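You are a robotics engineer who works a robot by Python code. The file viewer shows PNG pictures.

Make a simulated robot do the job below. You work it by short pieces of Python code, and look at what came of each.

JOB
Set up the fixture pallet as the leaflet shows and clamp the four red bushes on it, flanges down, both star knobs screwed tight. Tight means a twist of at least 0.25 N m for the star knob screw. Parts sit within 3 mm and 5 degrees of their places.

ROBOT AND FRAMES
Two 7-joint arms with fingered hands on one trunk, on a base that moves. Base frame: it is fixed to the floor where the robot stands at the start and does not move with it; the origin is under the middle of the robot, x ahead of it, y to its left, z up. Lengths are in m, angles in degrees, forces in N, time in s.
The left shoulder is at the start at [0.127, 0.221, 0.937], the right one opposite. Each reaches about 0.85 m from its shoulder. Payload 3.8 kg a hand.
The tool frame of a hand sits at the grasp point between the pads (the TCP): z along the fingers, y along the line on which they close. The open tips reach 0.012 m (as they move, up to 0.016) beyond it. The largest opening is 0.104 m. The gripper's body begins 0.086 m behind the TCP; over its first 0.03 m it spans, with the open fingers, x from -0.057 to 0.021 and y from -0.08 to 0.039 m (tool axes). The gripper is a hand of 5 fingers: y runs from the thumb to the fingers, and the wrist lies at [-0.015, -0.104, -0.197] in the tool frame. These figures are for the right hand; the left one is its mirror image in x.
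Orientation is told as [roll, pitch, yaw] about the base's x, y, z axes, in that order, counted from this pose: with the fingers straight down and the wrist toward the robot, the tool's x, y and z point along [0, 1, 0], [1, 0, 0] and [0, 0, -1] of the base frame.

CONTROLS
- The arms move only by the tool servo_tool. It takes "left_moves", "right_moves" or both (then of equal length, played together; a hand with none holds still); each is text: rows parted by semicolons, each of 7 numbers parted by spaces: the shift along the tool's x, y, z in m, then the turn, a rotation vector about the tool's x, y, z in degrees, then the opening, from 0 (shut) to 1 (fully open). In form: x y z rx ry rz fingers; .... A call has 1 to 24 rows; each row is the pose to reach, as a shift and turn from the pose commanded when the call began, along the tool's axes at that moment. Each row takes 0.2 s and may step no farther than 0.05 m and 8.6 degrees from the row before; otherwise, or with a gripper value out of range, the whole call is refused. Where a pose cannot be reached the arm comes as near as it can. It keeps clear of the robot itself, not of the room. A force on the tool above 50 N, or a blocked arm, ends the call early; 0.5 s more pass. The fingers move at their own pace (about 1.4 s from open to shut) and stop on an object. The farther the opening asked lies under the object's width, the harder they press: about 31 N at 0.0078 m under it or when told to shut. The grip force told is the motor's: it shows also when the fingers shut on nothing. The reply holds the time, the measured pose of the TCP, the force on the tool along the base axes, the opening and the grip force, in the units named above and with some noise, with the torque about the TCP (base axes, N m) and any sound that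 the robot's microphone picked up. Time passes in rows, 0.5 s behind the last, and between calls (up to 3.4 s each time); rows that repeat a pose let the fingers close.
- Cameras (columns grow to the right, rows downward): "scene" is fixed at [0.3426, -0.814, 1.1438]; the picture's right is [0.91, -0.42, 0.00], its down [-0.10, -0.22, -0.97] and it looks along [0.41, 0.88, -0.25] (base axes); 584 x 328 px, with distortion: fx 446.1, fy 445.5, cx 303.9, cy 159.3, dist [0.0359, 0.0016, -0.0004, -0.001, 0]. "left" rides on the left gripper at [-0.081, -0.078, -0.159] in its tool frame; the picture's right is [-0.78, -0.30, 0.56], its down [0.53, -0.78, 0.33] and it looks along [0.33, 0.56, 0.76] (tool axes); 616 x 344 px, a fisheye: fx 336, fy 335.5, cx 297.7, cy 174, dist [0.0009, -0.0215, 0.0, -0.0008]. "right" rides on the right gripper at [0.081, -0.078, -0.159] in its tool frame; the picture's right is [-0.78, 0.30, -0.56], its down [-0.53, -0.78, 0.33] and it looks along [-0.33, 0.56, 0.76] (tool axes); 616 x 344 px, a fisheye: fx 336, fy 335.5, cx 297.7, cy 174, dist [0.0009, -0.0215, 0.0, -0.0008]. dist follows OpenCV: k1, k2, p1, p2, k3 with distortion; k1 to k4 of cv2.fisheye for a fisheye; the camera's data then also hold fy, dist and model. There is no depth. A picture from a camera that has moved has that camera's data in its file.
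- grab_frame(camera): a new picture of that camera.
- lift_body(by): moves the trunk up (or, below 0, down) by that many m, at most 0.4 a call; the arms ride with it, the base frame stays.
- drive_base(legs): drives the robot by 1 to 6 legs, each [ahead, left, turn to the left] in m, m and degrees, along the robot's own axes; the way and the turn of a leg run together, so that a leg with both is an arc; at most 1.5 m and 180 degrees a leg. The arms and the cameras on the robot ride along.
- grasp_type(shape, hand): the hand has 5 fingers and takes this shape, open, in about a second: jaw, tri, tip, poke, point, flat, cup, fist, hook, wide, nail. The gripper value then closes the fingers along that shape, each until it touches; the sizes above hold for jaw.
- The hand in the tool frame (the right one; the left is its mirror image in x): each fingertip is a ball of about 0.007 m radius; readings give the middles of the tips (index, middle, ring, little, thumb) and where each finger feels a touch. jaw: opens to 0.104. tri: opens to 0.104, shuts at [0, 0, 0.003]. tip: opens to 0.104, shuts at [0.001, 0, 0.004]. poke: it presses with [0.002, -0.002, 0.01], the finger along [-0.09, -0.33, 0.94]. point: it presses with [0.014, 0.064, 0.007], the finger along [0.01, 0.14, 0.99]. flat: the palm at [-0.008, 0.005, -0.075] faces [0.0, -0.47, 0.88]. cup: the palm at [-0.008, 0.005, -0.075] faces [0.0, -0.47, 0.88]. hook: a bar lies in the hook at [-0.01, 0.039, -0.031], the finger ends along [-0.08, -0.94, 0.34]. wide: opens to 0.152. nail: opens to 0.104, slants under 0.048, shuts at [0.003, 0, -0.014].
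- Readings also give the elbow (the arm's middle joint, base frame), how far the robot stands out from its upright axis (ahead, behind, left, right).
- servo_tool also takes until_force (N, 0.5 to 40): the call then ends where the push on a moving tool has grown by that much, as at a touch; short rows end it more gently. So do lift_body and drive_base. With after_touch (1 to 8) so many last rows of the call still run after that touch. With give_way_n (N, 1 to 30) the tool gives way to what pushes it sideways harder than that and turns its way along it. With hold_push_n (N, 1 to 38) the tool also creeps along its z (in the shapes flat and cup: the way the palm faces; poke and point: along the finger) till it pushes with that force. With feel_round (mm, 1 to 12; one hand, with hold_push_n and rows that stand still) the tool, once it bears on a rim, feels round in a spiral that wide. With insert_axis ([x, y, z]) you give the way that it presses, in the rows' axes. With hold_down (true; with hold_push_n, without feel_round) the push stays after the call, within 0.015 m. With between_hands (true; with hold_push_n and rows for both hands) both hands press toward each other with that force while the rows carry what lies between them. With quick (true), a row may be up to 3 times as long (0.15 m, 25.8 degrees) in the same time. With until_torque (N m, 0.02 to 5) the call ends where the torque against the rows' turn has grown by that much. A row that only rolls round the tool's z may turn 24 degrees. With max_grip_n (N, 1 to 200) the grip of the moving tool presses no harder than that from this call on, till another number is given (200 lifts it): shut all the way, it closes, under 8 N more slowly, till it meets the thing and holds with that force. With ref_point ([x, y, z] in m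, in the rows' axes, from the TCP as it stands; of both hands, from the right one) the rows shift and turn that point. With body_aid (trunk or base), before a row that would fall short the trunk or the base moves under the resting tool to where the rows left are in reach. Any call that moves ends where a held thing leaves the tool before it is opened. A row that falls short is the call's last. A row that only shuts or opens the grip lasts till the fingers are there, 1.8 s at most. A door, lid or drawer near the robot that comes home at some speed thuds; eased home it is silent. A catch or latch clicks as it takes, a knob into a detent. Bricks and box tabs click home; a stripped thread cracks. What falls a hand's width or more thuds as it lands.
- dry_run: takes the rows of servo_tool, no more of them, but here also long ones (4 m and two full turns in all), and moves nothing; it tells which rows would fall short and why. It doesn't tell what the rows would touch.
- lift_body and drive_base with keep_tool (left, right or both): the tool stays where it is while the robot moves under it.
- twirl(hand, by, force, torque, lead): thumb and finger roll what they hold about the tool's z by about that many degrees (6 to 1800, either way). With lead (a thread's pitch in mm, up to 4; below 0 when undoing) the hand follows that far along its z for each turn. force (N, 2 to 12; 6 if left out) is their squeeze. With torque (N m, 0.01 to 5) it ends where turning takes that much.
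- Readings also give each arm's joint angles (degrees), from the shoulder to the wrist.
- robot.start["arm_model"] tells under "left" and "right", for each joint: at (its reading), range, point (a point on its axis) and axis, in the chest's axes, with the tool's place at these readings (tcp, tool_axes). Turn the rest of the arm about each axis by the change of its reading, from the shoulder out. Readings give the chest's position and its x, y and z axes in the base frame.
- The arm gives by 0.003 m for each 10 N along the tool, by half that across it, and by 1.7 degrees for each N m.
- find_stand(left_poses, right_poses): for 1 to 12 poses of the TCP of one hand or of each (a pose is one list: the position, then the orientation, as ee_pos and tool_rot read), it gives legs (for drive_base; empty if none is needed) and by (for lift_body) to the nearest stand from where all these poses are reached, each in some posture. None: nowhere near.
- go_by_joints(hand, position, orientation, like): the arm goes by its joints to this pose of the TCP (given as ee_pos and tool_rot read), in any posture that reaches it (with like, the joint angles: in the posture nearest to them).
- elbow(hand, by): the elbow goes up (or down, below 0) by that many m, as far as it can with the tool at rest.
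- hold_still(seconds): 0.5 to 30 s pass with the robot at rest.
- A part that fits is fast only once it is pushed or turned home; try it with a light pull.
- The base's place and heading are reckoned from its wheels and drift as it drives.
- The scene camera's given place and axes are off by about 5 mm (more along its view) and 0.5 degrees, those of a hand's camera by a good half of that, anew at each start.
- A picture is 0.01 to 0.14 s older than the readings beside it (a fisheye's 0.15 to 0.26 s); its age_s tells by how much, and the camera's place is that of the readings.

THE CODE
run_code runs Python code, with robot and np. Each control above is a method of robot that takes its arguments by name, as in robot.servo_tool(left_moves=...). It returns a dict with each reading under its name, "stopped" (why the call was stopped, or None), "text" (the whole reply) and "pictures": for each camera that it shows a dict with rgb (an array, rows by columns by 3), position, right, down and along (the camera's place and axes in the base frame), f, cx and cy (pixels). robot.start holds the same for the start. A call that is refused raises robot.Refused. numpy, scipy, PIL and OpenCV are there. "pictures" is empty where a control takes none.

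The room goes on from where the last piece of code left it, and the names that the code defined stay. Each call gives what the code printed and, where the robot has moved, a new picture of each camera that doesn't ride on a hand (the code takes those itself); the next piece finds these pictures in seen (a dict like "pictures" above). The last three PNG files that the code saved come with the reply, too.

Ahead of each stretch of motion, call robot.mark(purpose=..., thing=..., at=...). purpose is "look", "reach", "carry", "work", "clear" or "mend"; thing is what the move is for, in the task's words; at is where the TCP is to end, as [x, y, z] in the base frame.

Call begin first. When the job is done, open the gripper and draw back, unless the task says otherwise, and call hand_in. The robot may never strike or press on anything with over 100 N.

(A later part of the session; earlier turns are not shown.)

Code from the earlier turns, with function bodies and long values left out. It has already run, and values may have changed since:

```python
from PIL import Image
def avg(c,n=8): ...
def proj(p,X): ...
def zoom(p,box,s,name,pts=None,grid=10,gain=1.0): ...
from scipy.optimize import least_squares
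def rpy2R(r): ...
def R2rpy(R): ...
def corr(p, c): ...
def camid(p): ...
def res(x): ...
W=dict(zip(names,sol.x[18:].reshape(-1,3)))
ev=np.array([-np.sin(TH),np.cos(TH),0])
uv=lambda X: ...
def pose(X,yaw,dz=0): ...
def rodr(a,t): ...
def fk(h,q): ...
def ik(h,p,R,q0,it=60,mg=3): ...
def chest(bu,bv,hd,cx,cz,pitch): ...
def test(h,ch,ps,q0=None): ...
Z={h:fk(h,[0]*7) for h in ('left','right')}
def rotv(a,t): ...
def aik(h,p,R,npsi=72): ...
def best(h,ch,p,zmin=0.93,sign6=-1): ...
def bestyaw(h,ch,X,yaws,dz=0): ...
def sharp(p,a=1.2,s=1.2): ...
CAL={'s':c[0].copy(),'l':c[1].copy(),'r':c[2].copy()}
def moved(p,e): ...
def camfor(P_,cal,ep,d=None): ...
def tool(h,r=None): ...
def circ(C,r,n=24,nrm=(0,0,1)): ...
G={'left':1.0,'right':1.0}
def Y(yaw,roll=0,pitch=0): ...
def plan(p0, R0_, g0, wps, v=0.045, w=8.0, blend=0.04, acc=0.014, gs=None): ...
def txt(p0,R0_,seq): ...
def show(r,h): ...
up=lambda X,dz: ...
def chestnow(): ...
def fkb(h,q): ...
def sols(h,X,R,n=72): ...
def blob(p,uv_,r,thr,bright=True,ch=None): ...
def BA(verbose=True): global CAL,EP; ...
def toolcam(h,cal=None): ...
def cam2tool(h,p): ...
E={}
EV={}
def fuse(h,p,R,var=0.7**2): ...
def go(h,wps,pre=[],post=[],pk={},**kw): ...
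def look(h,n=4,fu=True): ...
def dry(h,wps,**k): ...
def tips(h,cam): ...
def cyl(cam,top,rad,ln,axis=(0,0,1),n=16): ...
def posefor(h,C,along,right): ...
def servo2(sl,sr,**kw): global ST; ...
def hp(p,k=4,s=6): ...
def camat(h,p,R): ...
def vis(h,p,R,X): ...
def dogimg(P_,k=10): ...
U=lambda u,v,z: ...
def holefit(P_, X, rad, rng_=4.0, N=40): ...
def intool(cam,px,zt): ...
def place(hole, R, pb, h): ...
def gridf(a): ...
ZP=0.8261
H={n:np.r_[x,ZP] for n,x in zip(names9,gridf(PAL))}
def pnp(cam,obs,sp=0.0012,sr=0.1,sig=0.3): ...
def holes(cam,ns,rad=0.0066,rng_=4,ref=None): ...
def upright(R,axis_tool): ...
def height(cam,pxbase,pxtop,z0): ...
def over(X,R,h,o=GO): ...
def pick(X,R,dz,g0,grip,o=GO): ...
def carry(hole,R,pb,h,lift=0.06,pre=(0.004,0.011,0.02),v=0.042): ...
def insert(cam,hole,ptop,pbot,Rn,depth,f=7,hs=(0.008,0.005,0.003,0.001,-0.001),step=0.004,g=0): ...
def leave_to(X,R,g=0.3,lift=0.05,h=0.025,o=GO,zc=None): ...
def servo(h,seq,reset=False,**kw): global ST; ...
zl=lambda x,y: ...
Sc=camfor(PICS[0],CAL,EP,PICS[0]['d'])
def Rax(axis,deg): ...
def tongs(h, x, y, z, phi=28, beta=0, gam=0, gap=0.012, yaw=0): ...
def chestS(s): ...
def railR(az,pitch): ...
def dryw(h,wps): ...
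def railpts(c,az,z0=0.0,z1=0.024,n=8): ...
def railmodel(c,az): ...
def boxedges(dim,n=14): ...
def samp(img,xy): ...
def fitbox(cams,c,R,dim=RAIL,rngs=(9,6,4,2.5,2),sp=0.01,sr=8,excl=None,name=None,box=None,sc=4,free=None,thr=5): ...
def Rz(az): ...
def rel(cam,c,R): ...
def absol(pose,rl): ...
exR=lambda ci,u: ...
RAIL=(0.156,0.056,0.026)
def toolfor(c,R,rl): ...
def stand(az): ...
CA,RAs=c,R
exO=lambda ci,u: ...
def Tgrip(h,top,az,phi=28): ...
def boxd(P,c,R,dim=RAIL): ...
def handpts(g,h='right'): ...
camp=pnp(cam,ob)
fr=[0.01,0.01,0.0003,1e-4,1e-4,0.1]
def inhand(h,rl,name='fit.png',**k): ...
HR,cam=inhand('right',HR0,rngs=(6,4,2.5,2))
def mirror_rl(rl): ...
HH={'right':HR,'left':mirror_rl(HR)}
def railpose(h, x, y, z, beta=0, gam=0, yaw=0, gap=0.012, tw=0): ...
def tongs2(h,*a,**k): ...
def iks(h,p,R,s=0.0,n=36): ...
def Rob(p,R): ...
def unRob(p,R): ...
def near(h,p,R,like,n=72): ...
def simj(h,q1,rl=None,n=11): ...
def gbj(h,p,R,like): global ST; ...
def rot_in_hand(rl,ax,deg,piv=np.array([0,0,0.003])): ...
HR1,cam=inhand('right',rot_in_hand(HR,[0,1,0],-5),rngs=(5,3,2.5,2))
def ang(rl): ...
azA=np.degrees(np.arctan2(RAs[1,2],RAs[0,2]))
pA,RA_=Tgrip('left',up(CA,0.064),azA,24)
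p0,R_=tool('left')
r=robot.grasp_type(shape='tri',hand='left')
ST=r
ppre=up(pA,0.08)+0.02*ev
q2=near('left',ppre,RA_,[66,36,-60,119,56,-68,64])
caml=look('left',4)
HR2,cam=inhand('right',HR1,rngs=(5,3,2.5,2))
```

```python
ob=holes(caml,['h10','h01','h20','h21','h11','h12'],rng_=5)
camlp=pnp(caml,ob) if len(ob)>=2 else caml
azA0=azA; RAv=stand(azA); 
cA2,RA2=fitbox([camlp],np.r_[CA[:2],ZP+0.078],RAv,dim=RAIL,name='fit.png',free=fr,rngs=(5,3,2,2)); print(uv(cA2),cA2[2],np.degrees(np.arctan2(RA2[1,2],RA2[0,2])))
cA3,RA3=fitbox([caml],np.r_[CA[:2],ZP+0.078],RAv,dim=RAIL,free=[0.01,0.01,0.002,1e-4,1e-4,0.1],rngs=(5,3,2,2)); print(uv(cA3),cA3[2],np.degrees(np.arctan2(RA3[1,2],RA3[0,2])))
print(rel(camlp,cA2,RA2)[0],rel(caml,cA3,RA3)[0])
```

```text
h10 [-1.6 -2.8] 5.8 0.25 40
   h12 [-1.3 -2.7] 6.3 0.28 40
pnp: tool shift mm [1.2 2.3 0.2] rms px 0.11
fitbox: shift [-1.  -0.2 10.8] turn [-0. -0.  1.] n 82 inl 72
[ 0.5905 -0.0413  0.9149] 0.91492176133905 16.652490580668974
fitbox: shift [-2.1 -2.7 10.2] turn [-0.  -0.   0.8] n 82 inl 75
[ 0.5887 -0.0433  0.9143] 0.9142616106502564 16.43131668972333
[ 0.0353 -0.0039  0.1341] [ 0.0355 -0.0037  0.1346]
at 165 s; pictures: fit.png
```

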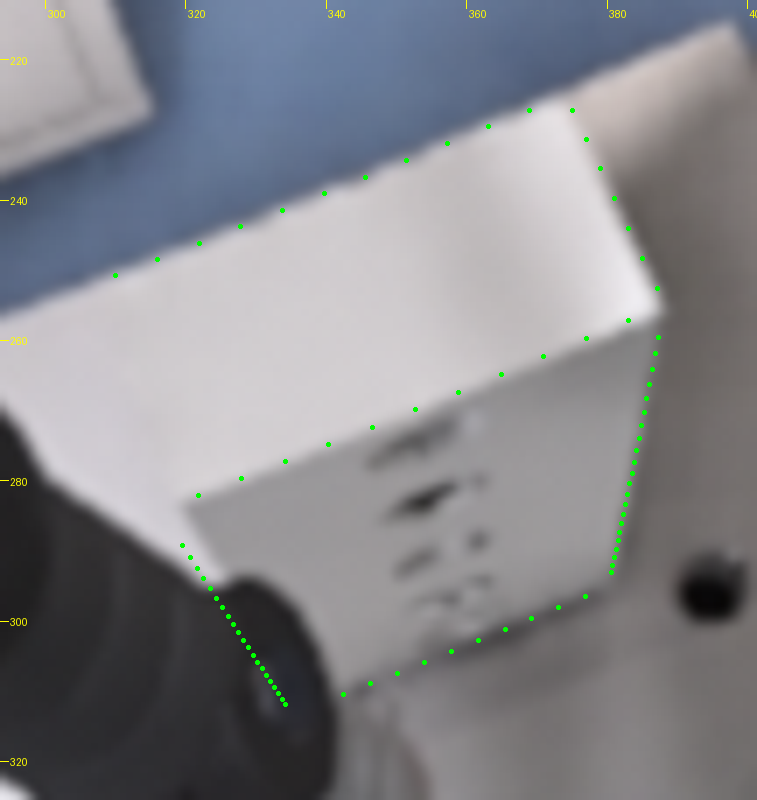

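```python
sc_=dict(Sc); sc_['rgb']=avg('scene',4)['rgb']
c_,R_=fitbox([camp,sc_],np.r_[CA[:2],ZP+0.078],RAv,dim=RAIL,name='fit2.png',free=[0.01,0.01,0.002,1e-4,1e-4,0.1],rngs=(4,2.5,2,2)); print(uv(c_),c_[2],np.degrees(np.arctan2(R_[1,2],R_[0,2])))
caml=look('left',6); print(caml['tool'][0],R2rpy(caml['tool'][1]))
cs=np.array([[x,y,z] for x in (-1,1) for y in (-1,1) for z in (-1,1)])*np.array(RAIL)/2
pts=np.r_[proj(caml,np.r_[c_[:2],ZP+0.078]+cs@R_.T),proj(caml,np.array([H[k] for k in ('h10','h12','h21','h20','h11','h01')])),proj(caml,np.array([up(H['h00'],0.0184)])),proj(caml,np.array([W['u0'],W['u1'],W['u2']]))]
zoom(caml,(220,190,616,344),3.5,'fit.png',pts=pts,grid=20)
print(CAL)
```

```text
fitbox: shift [ 2.3 -1.  -0.6] turn [-0.  -0.   0.8] n 236 inl 189
[ 0.5934 -0.043   0.9035] 0.9034689878125421 16.43542338146168
[0.5725 0.1558 1.0515] [-24.3186   0.0193  15.755 ]
{'s': array([ 0.0019, -0.0004,  0.0054, -0.0013,  0.0113, -0.0034]), 'l': array([ 0.0013,  0.0018, -0.0001, -0.0025, -0.0014, -0.0002]), 'r': array([-0.0003, -0.0001,  0.0025, -0.0017,  0.0009,  0.003 ])}
at 165 s; pictures: fit2.png, fit.png
```

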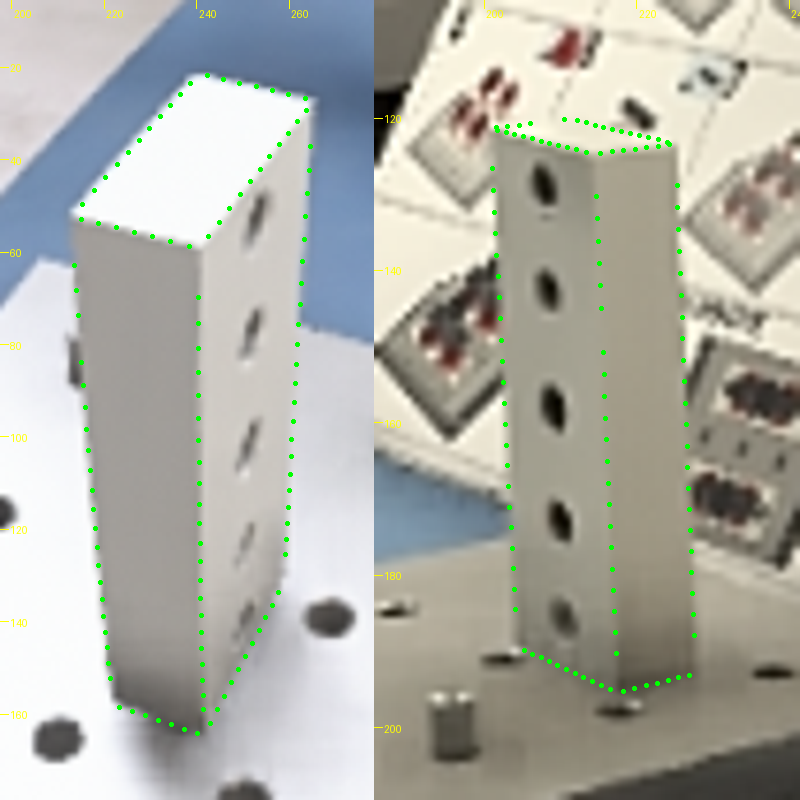

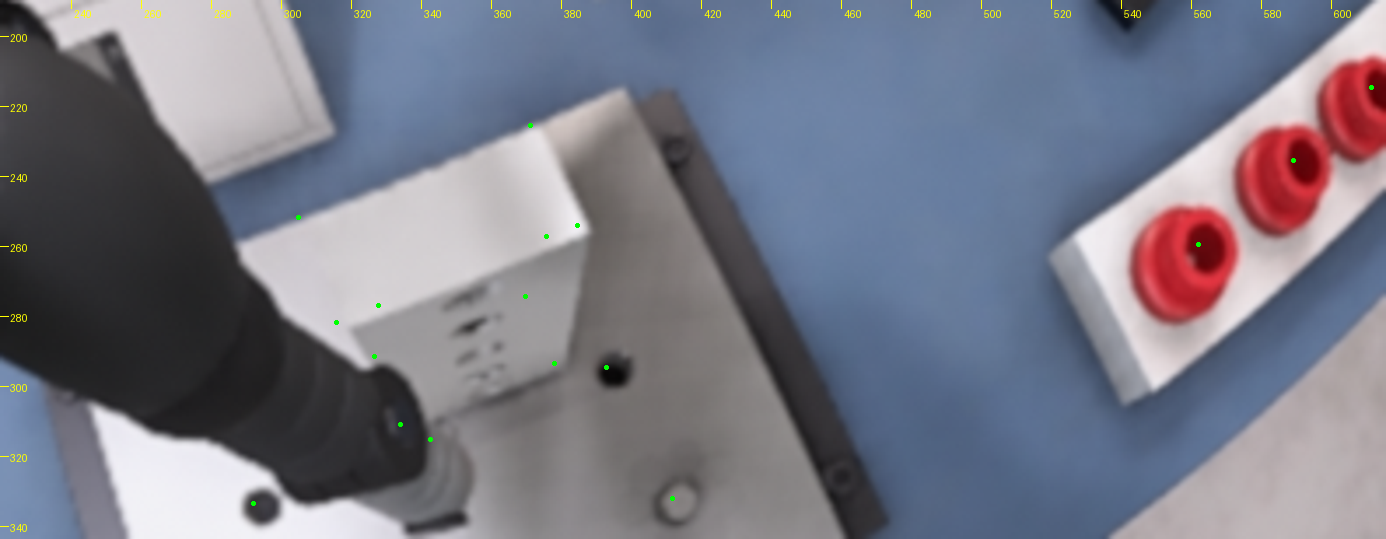

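```python
CA=np.r_[c_[:2],ZP+0.078]; RAs=R_.copy(); azA=np.degrees(np.arctan2(RAs[1,2],RAs[0,2]))
ob=holes(caml,['h10','h12'],rng_=5)
cw=CA+cs@RAs.T; pu=proj(caml,cw)
def corner_obs(pxs): return [(cw[np.argmin(np.linalg.norm(pu+[3,2]-np.array(p),axis=1))],np.array(p,float)) for p in pxs]
ob2=ob+corner_obs([(319.7,283.0),(388.3,256.2),(381.3,294.0)])
camlp=pnp(caml,ob2,sp=0.003,sig=0.5)
ft=np.array(ST['left_fingertips']); p,R=caml['tool']
zoom(caml,(230,110,380,344),4,'fit.png',pts=proj(caml,p+ft@R.T),grid=20); print(ft)
```

```text
h10 [-1.4 -2.8] 6.0 0.31 40
   h12 [-1.2 -2.8] 6.3 0.26 40
pnp: tool shift mm [1.4 2.9 0.9] rms px 0.38
[[-0.0078  0.0579  0.0036]
 [ 0.0089  0.0594  0.0039]
 [ 0.0249 -0.0073 -0.0556]
 [ 0.0361 -0.0078 -0.0624]
 [-0.0004 -0.0597  0.0017]]
at 165 s; pictures: fit.png
```

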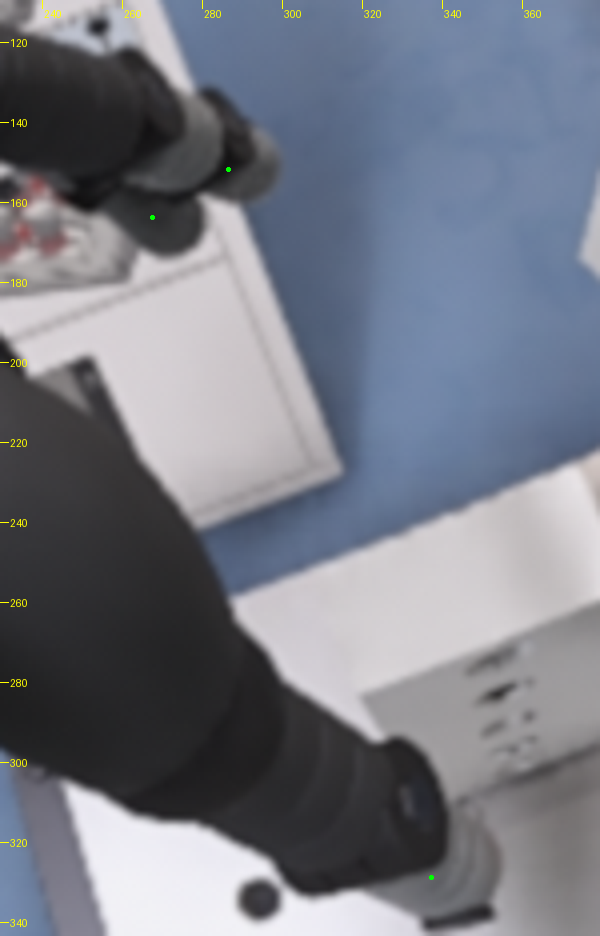

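```python
tp=np.array([[289.4,150.2],[270.3,163.4],[341.5,326.5]]); ftl=np.array([[-0.0082,0.0585,0.0036],[0.0089,0.059,0.0039],[0,-0.059,0.0028]])
p,R=caml['tool']; raw=caml['raw']
def f(d):
    q=corr(raw,d[:6]); sh=d[6:9]
    r1=(proj(q,p+ftl@R.T)-tp)/0.8
    r2=(proj(q,np.array([o[0] for o in ob2])-sh)-np.array([o[1] for o in ob2]))/0.5
    return np.r_[r1.ravel(),r2.ravel(),(d[:3]-CAL['l'][:3])/0.002,(d[3:6]-CAL['l'][3:])/0.003,sh/0.0012]
s=least_squares(f,np.r_[CAL['l'],0,0,0],x_scale=0.001); print(s.x.round(4),np.abs(s.fun).max()); print(s.fun.round(1))
```

```text
[-0.0003  0.0022  0.     -0.0031 -0.0029  0.0001  0.0017  0.0008  0.0006] 1.5885315837577991
[ 0.4 -0.2  0.5  0.2 -0.6  0.6  0.4  0.1  0.8  0.3 -0.2  0.5  0.2 -1.4 -1.6  0.2 -0.8  0.2  0.1 -0.2 -0.5  0.1  1.4  0.7  0.5]
at 165 s; pictures: none, as the robot has not moved
```

```python
CAL['l']=s.x[:6].copy(); E['left']=(p+s.x[6:9],R); EV['left']=0.4
pA,RA_=Tgrip('left',up(CA,0.064),azA,24)
seq=plan(*E['left'],1.0,[(up(pA,0.035),RA_,0.5),(pA,RA_,0.42)],acc=0.008,blend=0.02)+[(pA,RA_,0.0)]
r=servo('left',seq,reset=True,max_grip_n=24); print(ST['left_fingertips'])
sc_=dict(Sc); sc_['rgb']=avg('scene',4)['rgb']
c5,R5=fitbox([sc_],CA,RAs,dim=RAIL,name='fit2.png',rngs=(6,4,2.5,2,2),sp=0.003,sr=5); print(uv(c5),c5[2],R5.round(3))
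caml=look('left',4); Image.fromarray(caml['rgb'].astype(np.uint8)).resize((1232,688),Image.LANCZOS).save('l.png')
HR3,cam=inhand('right',HR2,rngs=(5,3,2.5,2)); print(ang(HR1),ang(HR2),ang(HR3))
```

```text
t 168.7 left [0.58   0.1365 0.9696] [-23.4, 0.1, 16.3] F [0.7, -0.3, -0.1] T [0.03, -0.06, 0.02] gap 0.0191 grip 23.5 q [61.2, 33.6, -63.9, 118.1, 47.7, -68.7, 63.7] stopped: None
    left_touch: [[-0.0091, 0.0119, 0.0049], [0.0096, 0.0117, 0.0035], -, -, [0.0002, -0.0149, -0.0009]]
    left joints allow a turn about the tool's z of: [210.0, -120.0]
    meas-aim mm [-0.7  0.5 -1.2] deg [ 0.55  0.27 -0.14] meas-chain [-0.7  0.5 -1.2]
[[-0.0082, 0.0164, 0.0034], [0.009, 0.0161, 0.0031], [0.0255, -0.0075, -0.0604], [0.0356, -0.0086, -0.0659], [-0.0007, -0.0162, 0.0019]]
fitbox: shift [ -9.  -37.7   9.4] turn [ 4.2 -0.7 -2. ] n 112 inl 83
[ 0.5737 -0.0763  0.9135] 0.9135024978717278 [[ 0.014 -0.25   0.968]
 [ 0.072  0.966  0.249]
 [-0.997  0.066  0.032]]
fitbox: shift [ 0.9 -0.1 -0.3] turn [ 0.2 -1.1  1.1] n 69 inl 65
in hand: centre [-35.7  -9.   53.7] axis [-0.555 -0.099  0.826] tip [-79.  -16.7 118.1] normal [ 0.025 -0.994 -0.102]
(np.float64(-32.25), np.float64(-6.23)) (np.float64(-33.49), np.float64(-6.35)) (np.float64(-33.92), np.float64(-5.66))
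at 169 s; pictures: scene, fit2.png, l.png, fit.png
```

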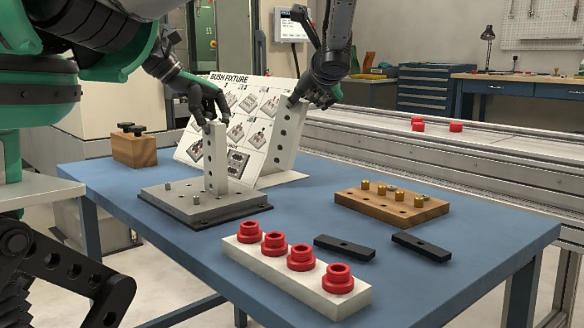

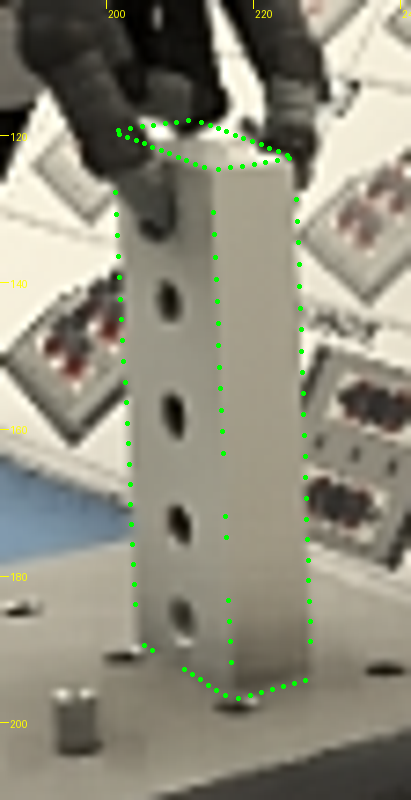

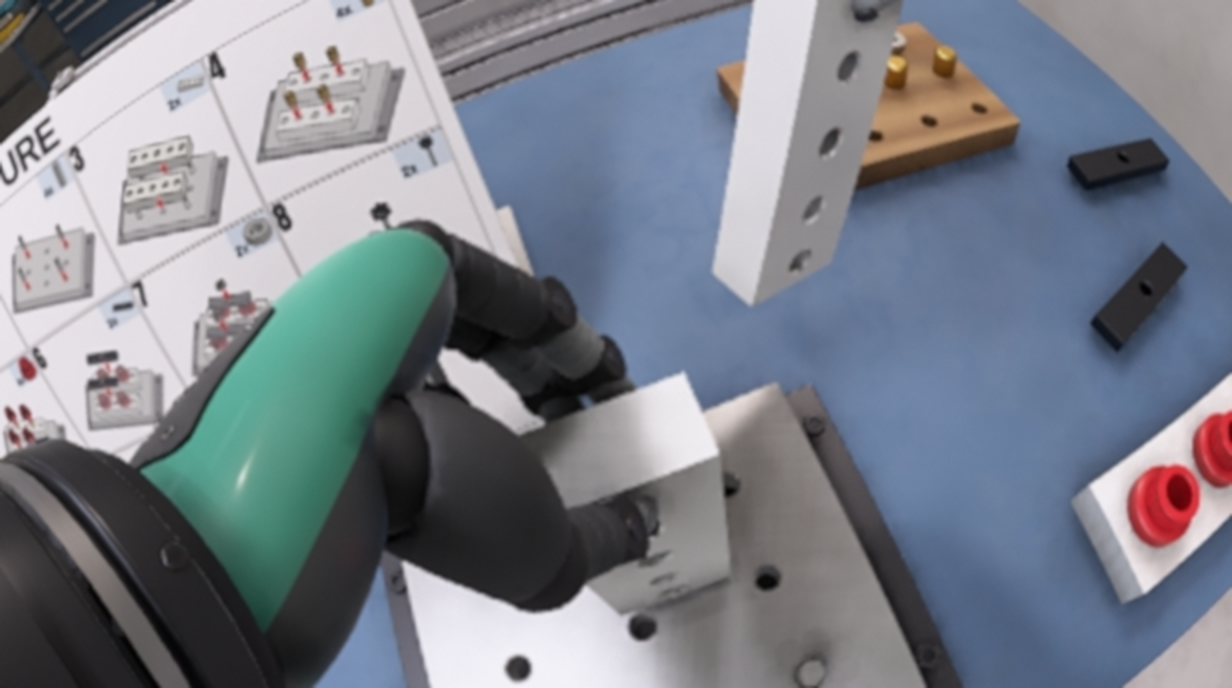

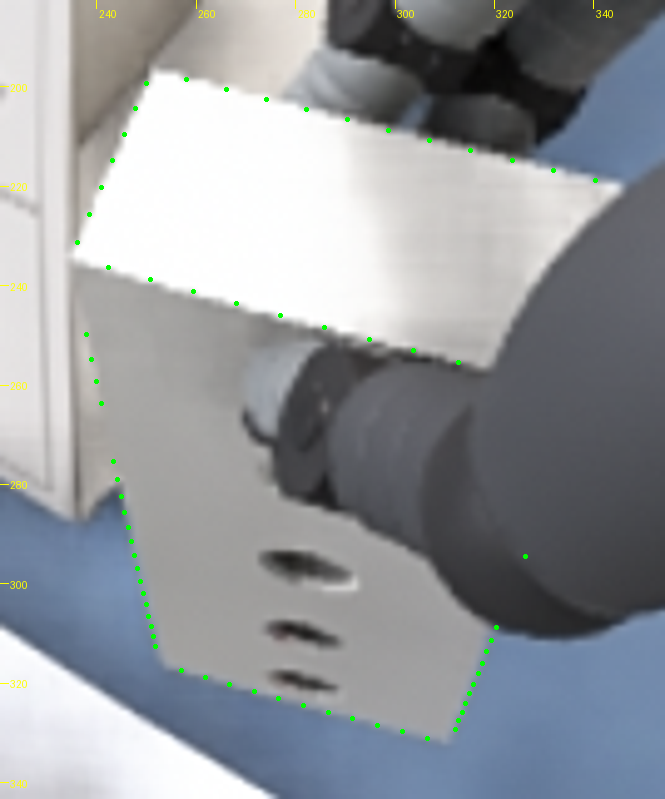

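```python
HL=rel(dict(tool=(pA,RA_)),CA,RAs)
HL,caml=inhand('left',HL,rngs=(5,3,2.5,2),sp=0.003,sr=4); print(ang(HL))
HH['left']=HL; HH['right']=rot_in_hand(HR,[0,1,0],-2)
print(ST['right_joint angles'],ST['chest position'])
for x,y,z in [(0.50,-0.19,0.9),(0.46,-0.19,0.9),(0.44,-0.22,0.88),(0.42,-0.2,0.88),(0.46,-0.25,0.88),(0.45,-0.15,0.88)]:
    pw,Rw=Rob(*tongs2('right',x,y,z,0,0))
    try: Q,El,mg=sols('right',pw,Rw,180)
    except Exception as e: print(x,y,z,'no'); continue
    m=(Q[:,5]<5)&(Q[:,1]>60); Q=Q[m]; i=np.argmin(np.abs(Q[:,1]-90)); print(x,y,z,uv(pw).round(2),Q[i].round(0))
```

```text
fitbox: shift [-0.6 -0.5  3.9] turn [-0.5 -0.3 -0.8] n 72 inl 68
in hand: centre [24.2 -2.2 58. ] axis [0.397 0.003 0.918] tip [ 55.2  -2.  129.6] normal [-0.013  1.     0.003]
(np.float64(23.4), np.float64(0.15))
[-13.7, 113.7, -1.5, 117.8, 15.8, 9.0, 140.1] [0.1883, -0.0713, 1.1971]
0.5 -0.19 0.9 [ 0.7  -0.18  1.04] [101.  84. -96. 123.  77. -40.  57.]
0.46 -0.19 0.9 [ 0.67 -0.19  1.04] [ 86.  92. -80. 131.  75. -40.  58.]
0.44 -0.22 0.88 [ 0.66 -0.23  1.02] [ 88.  99. -87. 132.  80. -36.  50.]
0.42 -0.2 0.88 [ 0.63 -0.21  1.02] [ 95. 101. -93. 138.  74. -37.  56.]
0.46 -0.25 0.88 [ 0.68 -0.25  1.02] [ 90.  98. -88. 126.  88. -35.  40.]
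0.45 -0.15 0.88 [ 0.64 -0.16  1.02] [ 92.  87. -90. 135.  62. -41.  72.]
at 169 s; pictures: fit.png
```

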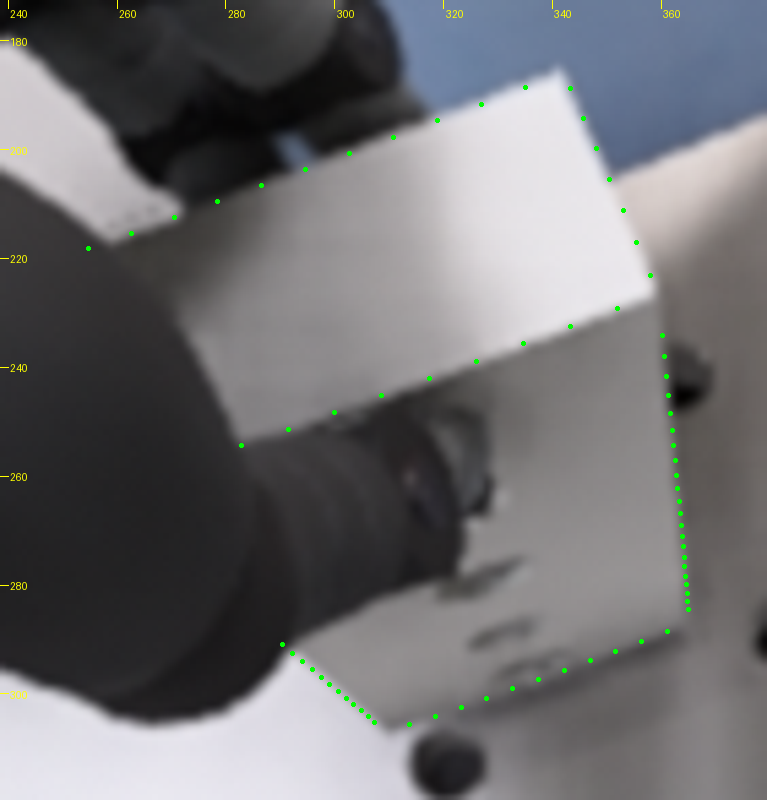

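```python
HH['left']=(HL[0]+np.array([0.001,0,0.002]),HL[1])
pl,Rl=Rob(*tongs2('left',0.47,0.09,0.89)); pr,Rr=Rob(*tongs2('right',0.472,-0.19,0.90))
p0,R_=E['left']
sl_=[(up(p0,0.004),R_,0),(up(p0,0.013),R_,0)]+plan(up(p0,0.013),R_,0,[(up(p0,0.06),R_,0),(pl,Rl,0)],v=0.035,w=5,acc=0.012)
sr_=plan(*E['right'],0,[(pr,Rr,0)],v=0.02,w=3,acc=0.006); print(len(sl_),len(sr_))
n=max(len(sl_),len(sr_))
d=robot.dry_run(left_moves=txt(*E['left'],sl_+[sl_[-1]]*(n-len(sl_))),right_moves=txt(*E['right'],sr_+[sr_[-1]]*(n-len(sr_))))['text'].split('\n')[0]; print(d)
if 'every row' in d:
    robot.mark(purpose="mend",thing="rails (tongs for the dropped dowel)",at=[float(x) for x in pl])
    servo2(sl_,sr_); print(ST['right_elbow'],ST['left_elbow'])
    HL2,caml=inhand('left',HL,rngs=(6,3,2.5,2),sp=0.003,sr=4,name='fit2.png'); print(ang(HL2))
    HR4,cam=inhand('right',HH['right'],rngs=(6,3,2.5,2)); print(ang(HR4))
```

```text
38 10
Traceback (most recent call last):
  File "code100", line 8, in <module>
    d=robot.dry_run(left_moves=txt(*E['left'],sl_+[sl_[-1]]*(n-len(sl_))),right_moves=txt(*E['right'],sr_+[sr_[-1]]*(n-len(sr_))))['text'].split('\n')[0]; print(d)
      ~~~~~~~~~~~~~^^^^^^^^^^^^^^^^^^^^^^^^^^^^^^^^^^^^^^^^^^^^^^^^^^^^^^^^^^^^^^^^^^^^^^^^^^^^^^^^^^^^^^^^^^^^^^^^^^^^^^^^^^^^^^^
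Refused: the rows must be a list of 1 to 24 entries
at 169 s; pictures: none, as the robot has not moved
```

```python
def canon(rl):
    R=rl[1].copy()
    if R[1,2]>0: R[:,1]*=-1; R[:,2]*=-1
    return rl[0],R
HL=canon(HL); HH['left']=canon(HH['left'])
pl,Rl=Rob(*tongs2('left',0.47,0.09,0.89)); print(uv(pl),pl[2],R2rpy(Rl),uv(pr),R2rpy(Rr))
sl_=[(up(p0,0.004),R_,0),(up(p0,0.013),R_,0)]+plan(up(p0,0.013),R_,0,[(up(p0,0.06),R_,0),(pl,Rl,0)],v=0.035,w=5,acc=0.012)
print(len(sl_),len(sr_)); n=max(len(sl_),len(sr_))
d=robot.dry_run(left_moves=txt(*E['left'],sl_+[sl_[-1]]*(n-len(sl_))),right_moves=txt(*E['right'],sr_+[sr_[-1]]*(n-len(sr_))))['text'].split('\n')[0]; print(d)
if 'every row' in d and n<16:
    robot.mark(purpose="mend",thing="rails (tongs for the dropped dowel)",at=[float(x) for x in pl])
    servo2(sl_,sr_); print(ST['right_elbow'],ST['left_elbow'])
    HL2,caml=inhand('left',HL,rngs=(6,3,2.5,2),sp=0.003,sr=4,name='fit2.png'); print(ang(HL2))
    HR4,cam=inhand('right',HH['right'],rngs=(6,3,2.5,2)); print(ang(HR4))
```

```text
[0.5664 0.1444 1.0331] 1.0331103951063645 [-23.3983   0.1548  36.3515] [ 0.6773 -0.1866  1.0431] [29.6827 -6.1231 32.5024]
11 10
every row is in reach
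t 171.5 left [0.4973 0.3068 1.032 ] [-23.6, 0.0, 36.4] F [0.2, 0.2, -3.8] T [0.03, -0.05, 0.0] gap 0.0186 grip 23.8 q [58.7, 63.0, -47.6, 128.2, 60.7, -69.3, 67.9] stopped: None
    left_touch: [[-0.0093, 0.0123, 0.0037], [0.01, 0.0108, 0.0022], -, -, [-0.0013, -0.0158, -0.0017]]
    left joints allow a turn about the tool's z of: [220.0, -120.0]
    right joints allow a turn about the tool's z of: [10.0, -360.0]
t 171.5 right [0.7018 0.0224 1.044 ] [29.7, -5.9, 32.2] F [-0.6, -0.1, -1.8] T [-0.04, -0.02, 0.0] gap 0.0201 grip 24.1 q [-3.4, 135.3, -7.6, 128.7, 17.9, -0.8, 142.5] stopped: None
    right_touch: [[0.0085, 0.0125, 0.0028], [-0.0096, 0.0116, 0.0019], -, -, [0.0, -0.0146, -0.0001]]
    left joints allow a turn about the tool's z of: [220.0, -120.0]
    right joints allow a turn about the tool's z of: [10.0, -360.0]
[0.5193, -0.3625, 1.3917] [0.0541, 0.4119, 1.1165]
fitbox: shift [-2.  -1.2  0.2] turn [-0.9  1.7 -0.2] n 72 inl 70
in hand: centre [24.3 -4.5 57.8] axis [ 0.401 -0.031  0.915] tip [ 55.6  -6.9 129.2] normal [ 0.002 -0.999 -0.034]
(np.float64(23.67), np.float64(-1.76))
fitbox: shift [-1.7 -1.4 -1.1] turn [-0.9  0.3 -3.6] n 74 inl 64
in hand: centre [-32.4 -10.4  56.9] axis [-0.5   -0.12   0.858] tip [-71.4 -19.7 123.8] normal [ 0.067 -0.993 -0.1  ]
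(np.float64(-30.21), np.float64(-6.88))
at 171 s; pictures: scene, fit2.png, fit.png
```

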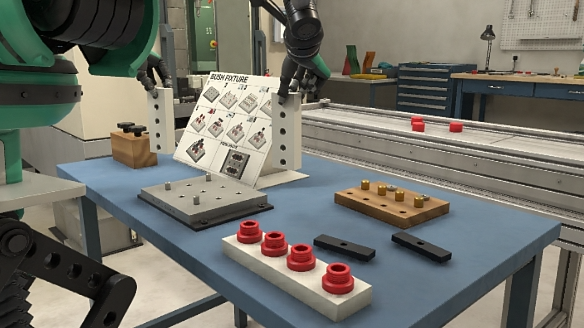

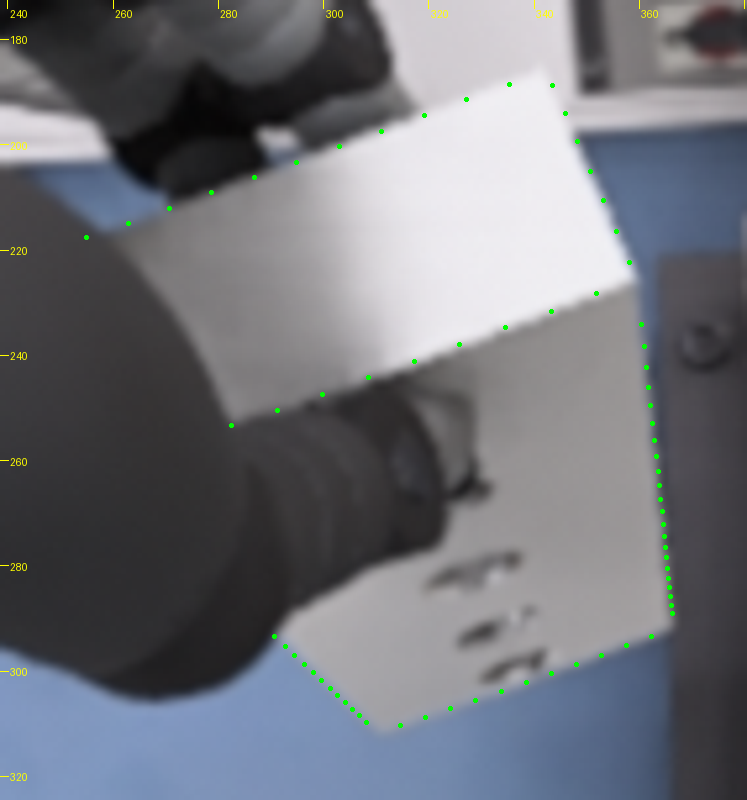

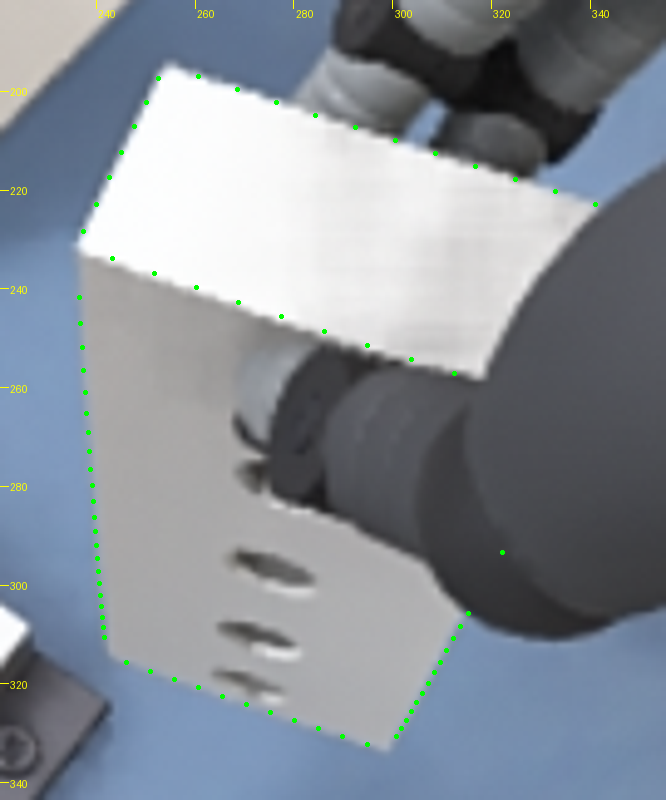

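```python
HH['right']=HR4; HH['left']=(HL2[0]+np.array([0.001,0,0.002]),HL2[1])
r=robot.elbow(hand='right',by=-0.3); ST=r; show(r,'right'); print(r['right_elbow']); print(r['text'])
```

```text
t 174.1 right [0.7021 0.0229 1.0438] [29.6, -6.0, 32.3] F [0.3, -0.5, -3.2] T [0.0, -0.02, 0.02] gap 0.0198 grip 24.1 q [-7.8, 93.2, 13.2, 128.7, 77.0, -38.5, 59.1] stopped: None
    right_touch: [[0.0099, 0.0114, 0.0021], [-0.0104, 0.0114, 0.0033], -, -, [-0.0015, -0.015, -0.0005]]
    right hand out of reach, approached as far as the arm can: row 1
[0.5445, -0.4439, 1.2068]
time_s: 174.1
left_ee_pos: [0.4978, 0.3071, 1.0323]
left_tool_rot: [-23.5, 0.1, 36.4]
left_force: [0.4, 0.5, -2.9]
left_ft_torque: [0.03, 0.03, -0.03]
left_finger_gap: 0.0179
left_gripper_force: 24.6
left_shape: tri
left_fingertips: [[-0.0093, 0.0146, 0.0047], [0.0085, 0.0166, 0.0027], [0.0249, -0.0056, -0.0662], [0.0375, -0.0045, -0.0695], [-0.0007, -0.0162, 0.0019]]
left_touch: [[-0.0095, 0.0116, 0.004], [0.0088, 0.0124, 0.0033], -, -, [-0.0009, -0.0152, -0.0013]]
left_joint angles: [60.0, 63.1, -48.2, 128.2, 61.2, -69.6, 68.1]
left_elbow: [0.0543, 0.4139, 1.1181]
right_ee_pos: [0.7021, 0.0229, 1.0438]
right_tool_rot: [29.6, -6.0, 32.3]
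right_force: [0.3, -0.5, -3.2]
right_ft_torque: [0.0, -0.02, 0.02]
right_finger_gap: 0.0198
right_gripper_force: 24.1
right_shape: tri
right_fingertips: [[0.0101, 0.015, 0.003], [-0.0102, 0.0161, 0.003], [-0.0251, -0.0031, -0.0665], [-0.0373, -0.0049, -0.0708], [-0.0021, -0.0152, 0.0014]]
right_touch: [[0.0099, 0.0114, 0.0021], [-0.0104, 0.0114, 0.0033], -, -, [-0.0015, -0.015, -0.0005]]
right_joint angles: [-7.8, 93.2, 13.2, 128.7, 77.0, -38.5, 59.1]
right_elbow: [0.5445, -0.4439, 1.2068]
right hand out of reach, approached as far as the arm can: row 1
trunk travel left (down, up): [-0.268, 0.188]
robot x, y, heading: [0.1869, -0.071, 35.6]
stands out: [0.524, 0.37, 0.547, 0.581]
chest position: [0.189, -0.0717, 1.194]
chest axes: [[0.8088, 0.58, -0.0969], [-0.5828, 0.8126, 0.0], [0.0787, 0.0565, 0.9953]]
at 174 s; pictures: scene
```

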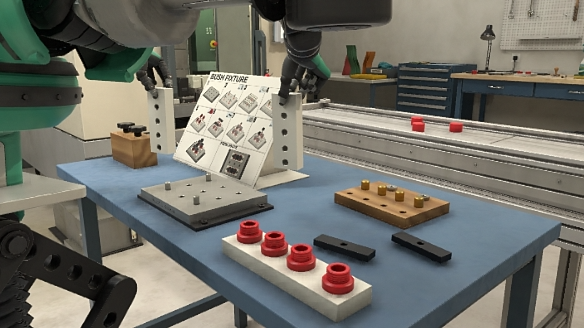

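```python
def loaded(h,d): return rot_in_hand(HH[h],[0,1,0],d if h=='left' else -d)
def tongs3(h,*a,d=0,**k): return toolfor(*railpose(h,*a,**k),loaded(h,d))
def wr(h,p,R,s=0.0):
    tcp0,T0,pt,ax=Z[h]; cp,cR=chestS(s); w=p-R@T0.T@(tcp0-pt[5]); sh=cp+cR@pt[1]; return w,np.linalg.norm(w-sh)
tcp0,T0,pt,ax=Z['left']; print('max reach',np.linalg.norm(pt[3]-pt[1])+np.linalg.norm(pt[5]-pt[3]))
for yaw in (0,15,25,35):
  for y in (0,-0.03,0.03):
    o=[]
    for x in (0.40,0.43,0.46,0.49):
        s_=''
        for h in ('left','right'):
            w,dd=wr(h,*tongs3(h,x,y,0.001,0,0,yaw,d=12)); s_+='%s %.3f(%.2f,%.2f) '%(h[0],dd,w[0],w[1])
        o.append(s_)
    print(yaw,y,' | '.join(o))
print('rake left')
for yaw in (35,20):
 for gam in (-10,0,10,20):
  for beta in (0,-10,-20):
    o=[]
    for y in (0.0,0.05,0.1,0.15):
        c,R=railpose('left',0,0,0.002,beta,gam,yaw,gap=-0.056); 
        cs_=c+cs@R.T; lo=cs_[:,2].min(); c=c+np.array([0.535+0.03*0.82,y+0.03*0.57,0.002-lo])
        w,dd=wr('left',*toolfor(c,R,HH['left'])); o.append('%.3f(%.2f,%.2f)'%(dd,w[0],w[1]))
    print(yaw,gam,beta,o)
```

```text
max reach 0.6228875001816265
0 0 l 0.604(0.29,0.16) r 0.624(0.28,-0.18)  | l 0.611(0.32,0.16) r 0.631(0.31,-0.18)  | l 0.621(0.35,0.16) r 0.640(0.34,-0.18)  | l 0.631(0.38,0.16) r 0.650(0.37,-0.18) 
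0 -0.03 l 0.607(0.29,0.13) r 0.623(0.28,-0.21)  | l 0.615(0.32,0.13) r 0.630(0.31,-0.21)  | l 0.624(0.35,0.13) r 0.639(0.34,-0.21)  | l 0.635(0.38,0.13) r 0.648(0.37,-0.21) 
0 0.03 l 0.601(0.29,0.19) r 0.627(0.28,-0.15)  | l 0.609(0.32,0.19) r 0.634(0.31,-0.15)  | l 0.618(0.35,0.19) r 0.642(0.34,-0.15)  | l 0.629(0.38,0.19) r 0.652(0.37,-0.15) 
15 0 l 0.600(0.25,0.13) r 0.636(0.33,-0.20)  | l 0.606(0.28,0.13) r 0.645(0.36,-0.20)  | l 0.613(0.31,0.13) r 0.656(0.39,-0.20)  | l 0.622(0.34,0.13) r 0.668(0.42,-0.20) 
15 -0.03 l 0.605(0.25,0.10) r 0.636(0.33,-0.23)  | l 0.611(0.28,0.10) r 0.645(0.36,-0.23)  | l 0.619(0.31,0.10) r 0.656(0.39,-0.23)  | l 0.627(0.34,0.10) r 0.668(0.42,-0.23) 
15 0.03 l 0.596(0.25,0.16) r 0.637(0.33,-0.17)  | l 0.602(0.28,0.16) r 0.647(0.36,-0.17)  | l 0.610(0.31,0.16) r 0.657(0.39,-0.17)  | l 0.618(0.34,0.16) r 0.669(0.42,-0.17) 
25 0 l 0.602(0.23,0.10) r 0.647(0.37,-0.21)  | l 0.607(0.26,0.10) r 0.658(0.40,-0.21)  | l 0.613(0.29,0.10) r 0.670(0.43,-0.21)  | l 0.621(0.32,0.10) r 0.684(0.46,-0.21) 
25 -0.03 l 0.608(0.23,0.07) r 0.648(0.37,-0.24)  | l 0.613(0.26,0.07) r 0.658(0.40,-0.24)  | l 0.620(0.29,0.07) r 0.671(0.43,-0.24)  | l 0.628(0.32,0.07) r 0.684(0.46,-0.24) 
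25 0.03 l 0.596(0.23,0.13) r 0.648(0.37,-0.18)  | l 0.601(0.26,0.13) r 0.659(0.40,-0.18)  | l 0.608(0.29,0.13) r 0.671(0.43,-0.18)  | l 0.616(0.32,0.13) r 0.685(0.46,-0.18) 
35 0 l 0.607(0.22,0.07) r 0.661(0.41,-0.21)  | l 0.611(0.25,0.07) r 0.673(0.44,-0.21)  | l 0.617(0.28,0.07) r 0.687(0.47,-0.21)  | l 0.624(0.31,0.07) r 0.701(0.50,-0.21) 
35 -0.03 l 0.615(0.22,0.04) r 0.661(0.41,-0.24)  | l 0.619(0.25,0.04) r 0.674(0.44,-0.24)  | l 0.625(0.28,0.04) r 0.687(0.47,-0.24)  | l 0.632(0.31,0.04) r 0.702(0.50,-0.24) 
35 0.03 l 0.600(0.22,0.10) r 0.662(0.41,-0.18)  | l 0.604(0.25,0.10) r 0.674(0.44,-0.18)  | l 0.610(0.28,0.10) r 0.688(0.47,-0.18)  | l 0.617(0.31,0.10) r 0.702(0.50,-0.18) 
rake left
35 -10 0 ['0.648(0.46,0.06)', '0.637(0.46,0.11)', '0.631(0.46,0.16)', '0.628(0.46,0.21)']
35 -10 -10 ['0.665(0.50,0.02)', '0.651(0.50,0.07)', '0.641(0.50,0.12)', '0.635(0.50,0.17)']
35 -10 -20 ['0.694(0.53,-0.03)', '0.678(0.53,0.02)', '0.665(0.53,0.07)', '0.655(0.53,0.12)']
35 0 0 ['0.649(0.42,0.03)', '0.636(0.42,0.08)', '0.627(0.42,0.13)', '0.622(0.42,0.18)']
35 0 -10 ['0.665(0.45,-0.02)', '0.649(0.45,0.03)', '0.636(0.45,0.08)', '0.627(0.45,0.13)']
35 0 -20 ['0.694(0.48,-0.06)', '0.675(0.48,-0.01)', '0.660(0.48,0.04)', '0.647(0.48,0.09)']
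35 10 0 ['0.661(0.37,-0.00)', '0.646(0.37,0.05)', '0.635(0.37,0.10)', '0.627(0.37,0.15)']
35 10 -10 ['0.676(0.40,-0.05)', '0.658(0.40,0.00)', '0.643(0.40,0.05)', '0.631(0.40,0.10)']
35 10 -20 ['0.705(0.44,-0.10)', '0.683(0.44,-0.05)', '0.665(0.44,0.00)', '0.651(0.44,0.05)']
35 20 0 ['0.685(0.34,-0.03)', '0.669(0.34,0.02)', '0.656(0.34,0.07)', '0.646(0.34,0.12)']
35 20 -10 ['0.700(0.36,-0.08)', '0.680(0.36,-0.03)', '0.663(0.36,0.02)', '0.650(0.36,0.07)']
35 20 -20 ['0.728(0.39,-0.13)', '0.705(0.39,-0.08)', '0.685(0.39,-0.03)', '0.669(0.39,0.02)']
20 -10 0 ['0.650(0.48,0.09)', '0.641(0.48,0.14)', '0.636(0.48,0.19)', '0.636(0.48,0.24)']
20 -10 -10 ['0.661(0.50,0.03)', '0.649(0.50,0.08)', '0.640(0.50,0.13)', '0.635(0.50,0.18)']
20 -10 -20 ['0.685(0.52,-0.02)', '0.669(0.52,0.03)', '0.657(0.52,0.08)', '0.648(0.52,0.13)']
20 0 0 ['0.643(0.43,0.07)', '0.633(0.43,0.12)', '0.627(0.43,0.17)', '0.624(0.43,0.22)']
20 0 -10 ['0.653(0.45,0.01)', '0.639(0.45,0.06)', '0.628(0.45,0.11)', '0.622(0.45,0.16)']
20 0 -20 ['0.677(0.47,-0.04)', '0.659(0.47,0.01)', '0.644(0.47,0.06)', '0.634(0.47,0.11)']
20 10 0 ['0.647(0.38,0.05)', '0.635(0.38,0.10)', '0.628(0.38,0.15)', '0.624(0.38,0.20)']
20 10 -10 ['0.656(0.39,-0.01)', '0.640(0.39,0.04)', '0.628(0.39,0.09)', '0.620(0.39,0.14)']
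20 10 -20 ['0.679(0.41,-0.06)', '0.660(0.41,-0.01)', '0.644(0.41,0.04)', '0.632(0.41,0.09)']
20 20 0 ['0.665(0.33,0.03)', '0.652(0.33,0.08)', '0.644(0.33,0.13)', '0.638(0.33,0.18)']
20 20 -10 ['0.673(0.35,-0.02)', '0.657(0.35,0.03)', '0.644(0.35,0.08)', '0.634(0.35,0.13)']
20 20 -20 ['0.696(0.36,-0.08)', '0.676(0.36,-0.03)', '0.659(0.36,0.02)', '0.645(0.36,0.07)']
at 174 s; pictures: none, as the robot has not moved
```

```python
for h in ('left','right'):
  for d in (0,6,12):
    print(h,'phi',abs(ang(loaded(h,d))[0]))
    for gam in (0,-5,-10,-15):
        o=[]
        for x in (0.38,0.40,0.42,0.44,0.46):
            c,R=railpose(h,x,0,0.001,0,gam); c[2]+=0.0005-(c+cs@R.T)[:,2].min()
            w,dd=wr(h,*toolfor(c,R,loaded(h,d))); o.append('%.3f(%.3f,%.2f)'%(dd,w[0],w[2]))
        print('   gam',gam,o)
print(robot.start['stands out'] if 'stands out' in robot.start else None)
print(robot.find_stand(right_poses=[[0.55,0.35,0.14,38,0,17]],left_poses=[[0.53,0.42,0.14,-36,0,17]])['text'])
print(robot.find_stand(right_poses=[[0.55,0.35,0.14,44,0,17]],left_poses=[[0.53,0.42,0.14,-44,0,17]])['text'])
print(robot.find_stand(right_poses=[[0.55,0.35,0.14,30,0,17]],left_poses=[[0.53,0.42,0.14,-30,0,17]])['text'])
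```

```text
left phi 23.67
   gam 0 ['0.581(0.271,0.31)', '0.586(0.291,0.31)', '0.591(0.311,0.31)', '0.597(0.331,0.31)', '0.604(0.351,0.31)']
   gam -5 ['0.579(0.299,0.32)', '0.585(0.319,0.32)', '0.591(0.339,0.32)', '0.598(0.359,0.32)', '0.605(0.379,0.32)']
   gam -10 ['0.581(0.327,0.33)', '0.587(0.347,0.33)', '0.594(0.367,0.33)', '0.602(0.387,0.33)', '0.610(0.407,0.33)']
   gam -15 ['0.586(0.356,0.34)', '0.593(0.376,0.34)', '0.602(0.396,0.34)', '0.610(0.416,0.34)', '0.619(0.436,0.34)']
left phi 29.67
   gam 0 ['0.589(0.271,0.30)', '0.594(0.291,0.30)', '0.599(0.311,0.30)', '0.605(0.331,0.30)', '0.611(0.351,0.30)']
   gam -5 ['0.586(0.298,0.31)', '0.592(0.318,0.31)', '0.598(0.338,0.31)', '0.605(0.358,0.31)', '0.612(0.378,0.31)']
   gam -10 ['0.587(0.326,0.32)', '0.594(0.346,0.32)', '0.601(0.366,0.32)', '0.608(0.386,0.32)', '0.616(0.406,0.32)']
   gam -15 ['0.592(0.354,0.33)', '0.599(0.374,0.33)', '0.607(0.394,0.33)', '0.616(0.414,0.33)', '0.625(0.434,0.33)']
left phi 35.67
   gam 0 ['0.600(0.271,0.29)', '0.604(0.291,0.29)', '0.609(0.311,0.29)', '0.615(0.331,0.29)', '0.621(0.351,0.29)']
   gam -5 ['0.596(0.297,0.30)', '0.602(0.317,0.30)', '0.608(0.337,0.30)', '0.614(0.357,0.30)', '0.621(0.377,0.30)']
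   gam -10 ['0.597(0.324,0.31)', '0.603(0.344,0.31)', '0.610(0.364,0.31)', '0.617(0.384,0.31)', '0.625(0.404,0.31)']
   gam -15 ['0.601(0.350,0.31)', '0.608(0.370,0.31)', '0.615(0.390,0.31)', '0.623(0.410,0.31)', '0.632(0.430,0.31)']
right phi 30.21
   gam 0 ['0.596(0.260,0.29)', '0.600(0.280,0.29)', '0.605(0.300,0.29)', '0.611(0.320,0.29)', '0.616(0.340,0.29)']
   gam -5 ['0.592(0.286,0.30)', '0.597(0.306,0.30)', '0.602(0.326,0.30)', '0.609(0.346,0.30)', '0.615(0.366,0.30)']
   gam -10 ['0.591(0.313,0.31)', '0.597(0.333,0.31)', '0.603(0.353,0.31)', '0.610(0.373,0.31)', '0.618(0.393,0.31)']
   gam -15 ['0.594(0.340,0.32)', '0.600(0.360,0.32)', '0.608(0.380,0.32)', '0.616(0.400,0.32)', '0.624(0.420,0.32)']
right phi 36.21
   gam 0 ['0.607(0.262,0.28)', '0.611(0.282,0.28)', '0.616(0.302,0.28)', '0.621(0.322,0.28)', '0.627(0.342,0.28)']
   gam -5 ['0.602(0.287,0.29)', '0.607(0.307,0.29)', '0.613(0.327,0.29)', '0.619(0.347,0.29)', '0.626(0.367,0.29)']
   gam -10 ['0.601(0.312,0.30)', '0.607(0.332,0.30)', '0.613(0.352,0.30)', '0.620(0.372,0.30)', '0.628(0.392,0.30)']
   gam -15 ['0.603(0.338,0.31)', '0.610(0.358,0.31)', '0.617(0.378,0.31)', '0.625(0.398,0.31)', '0.633(0.418,0.31)']
right phi 42.21
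   gam 0 ['0.620(0.264,0.27)', '0.624(0.284,0.27)', '0.629(0.304,0.27)', '0.634(0.324,0.27)', '0.640(0.344,0.27)']
   gam -5 ['0.615(0.287,0.28)', '0.620(0.307,0.28)', '0.626(0.327,0.28)', '0.632(0.347,0.28)', '0.638(0.367,0.28)']
   gam -10 ['0.613(0.312,0.29)', '0.619(0.332,0.29)', '0.625(0.352,0.29)', '0.632(0.372,0.29)', '0.640(0.392,0.29)']
   gam -15 ['0.615(0.336,0.29)', '0.621(0.356,0.29)', '0.628(0.376,0.29)', '0.636(0.396,0.29)', '0.644(0.416,0.29)']
[0.64, 0.316, 0.443, 0.54]
legs: None
by: None
legs: None
by: None
legs: None
by: None
at 174 s; pictures: scene
```

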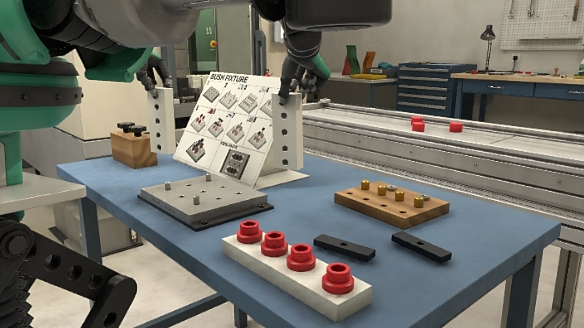

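```python
def fs(**k):
    r=robot.find_stand(**k); return r['legs'],r['by']
for z in (0.3,0.2,0.17,0.14,0.11,0.08):
    print(z,fs(right_poses=[[0.55,0.1,z,20,0,35]]),fs(right_poses=[[0.55,0.1,z,36,0,35]]),fs(right_poses=[[0.55,0.1,z,0,-25,35]]))
for z in (0.3,0.2,0.17,0.14):
    print(z,fs(right_poses=[[0.55,0.35,z,30,0,17]],left_poses=[[0.53,0.42,z,-30,0,17]]))
```

```text
0.3 ([[0.0, 0.0, 15.0]], -0.2) ([[0.075, 0.075, 0.0]], -0.2) ([[0.075, 0.15, 0.0]], -0.2)
0.2 ([[0.075, 0.075, 0.0]], -0.2) (None, None) (None, None)
0.17 (None, None) (None, None) (None, None)
0.14 (None, None) (None, None) (None, None)
0.11 (None, None) (None, None) (None, None)
0.08 (None, None) (None, None) (None, None)
0.3 ([[0.15, 0.225, 0.0], [0.0, 0.0, -15.0]], -0.2)
0.2 (None, None)
0.17 (None, None)
0.14 (None, None)
at 174 s; pictures: scene
```

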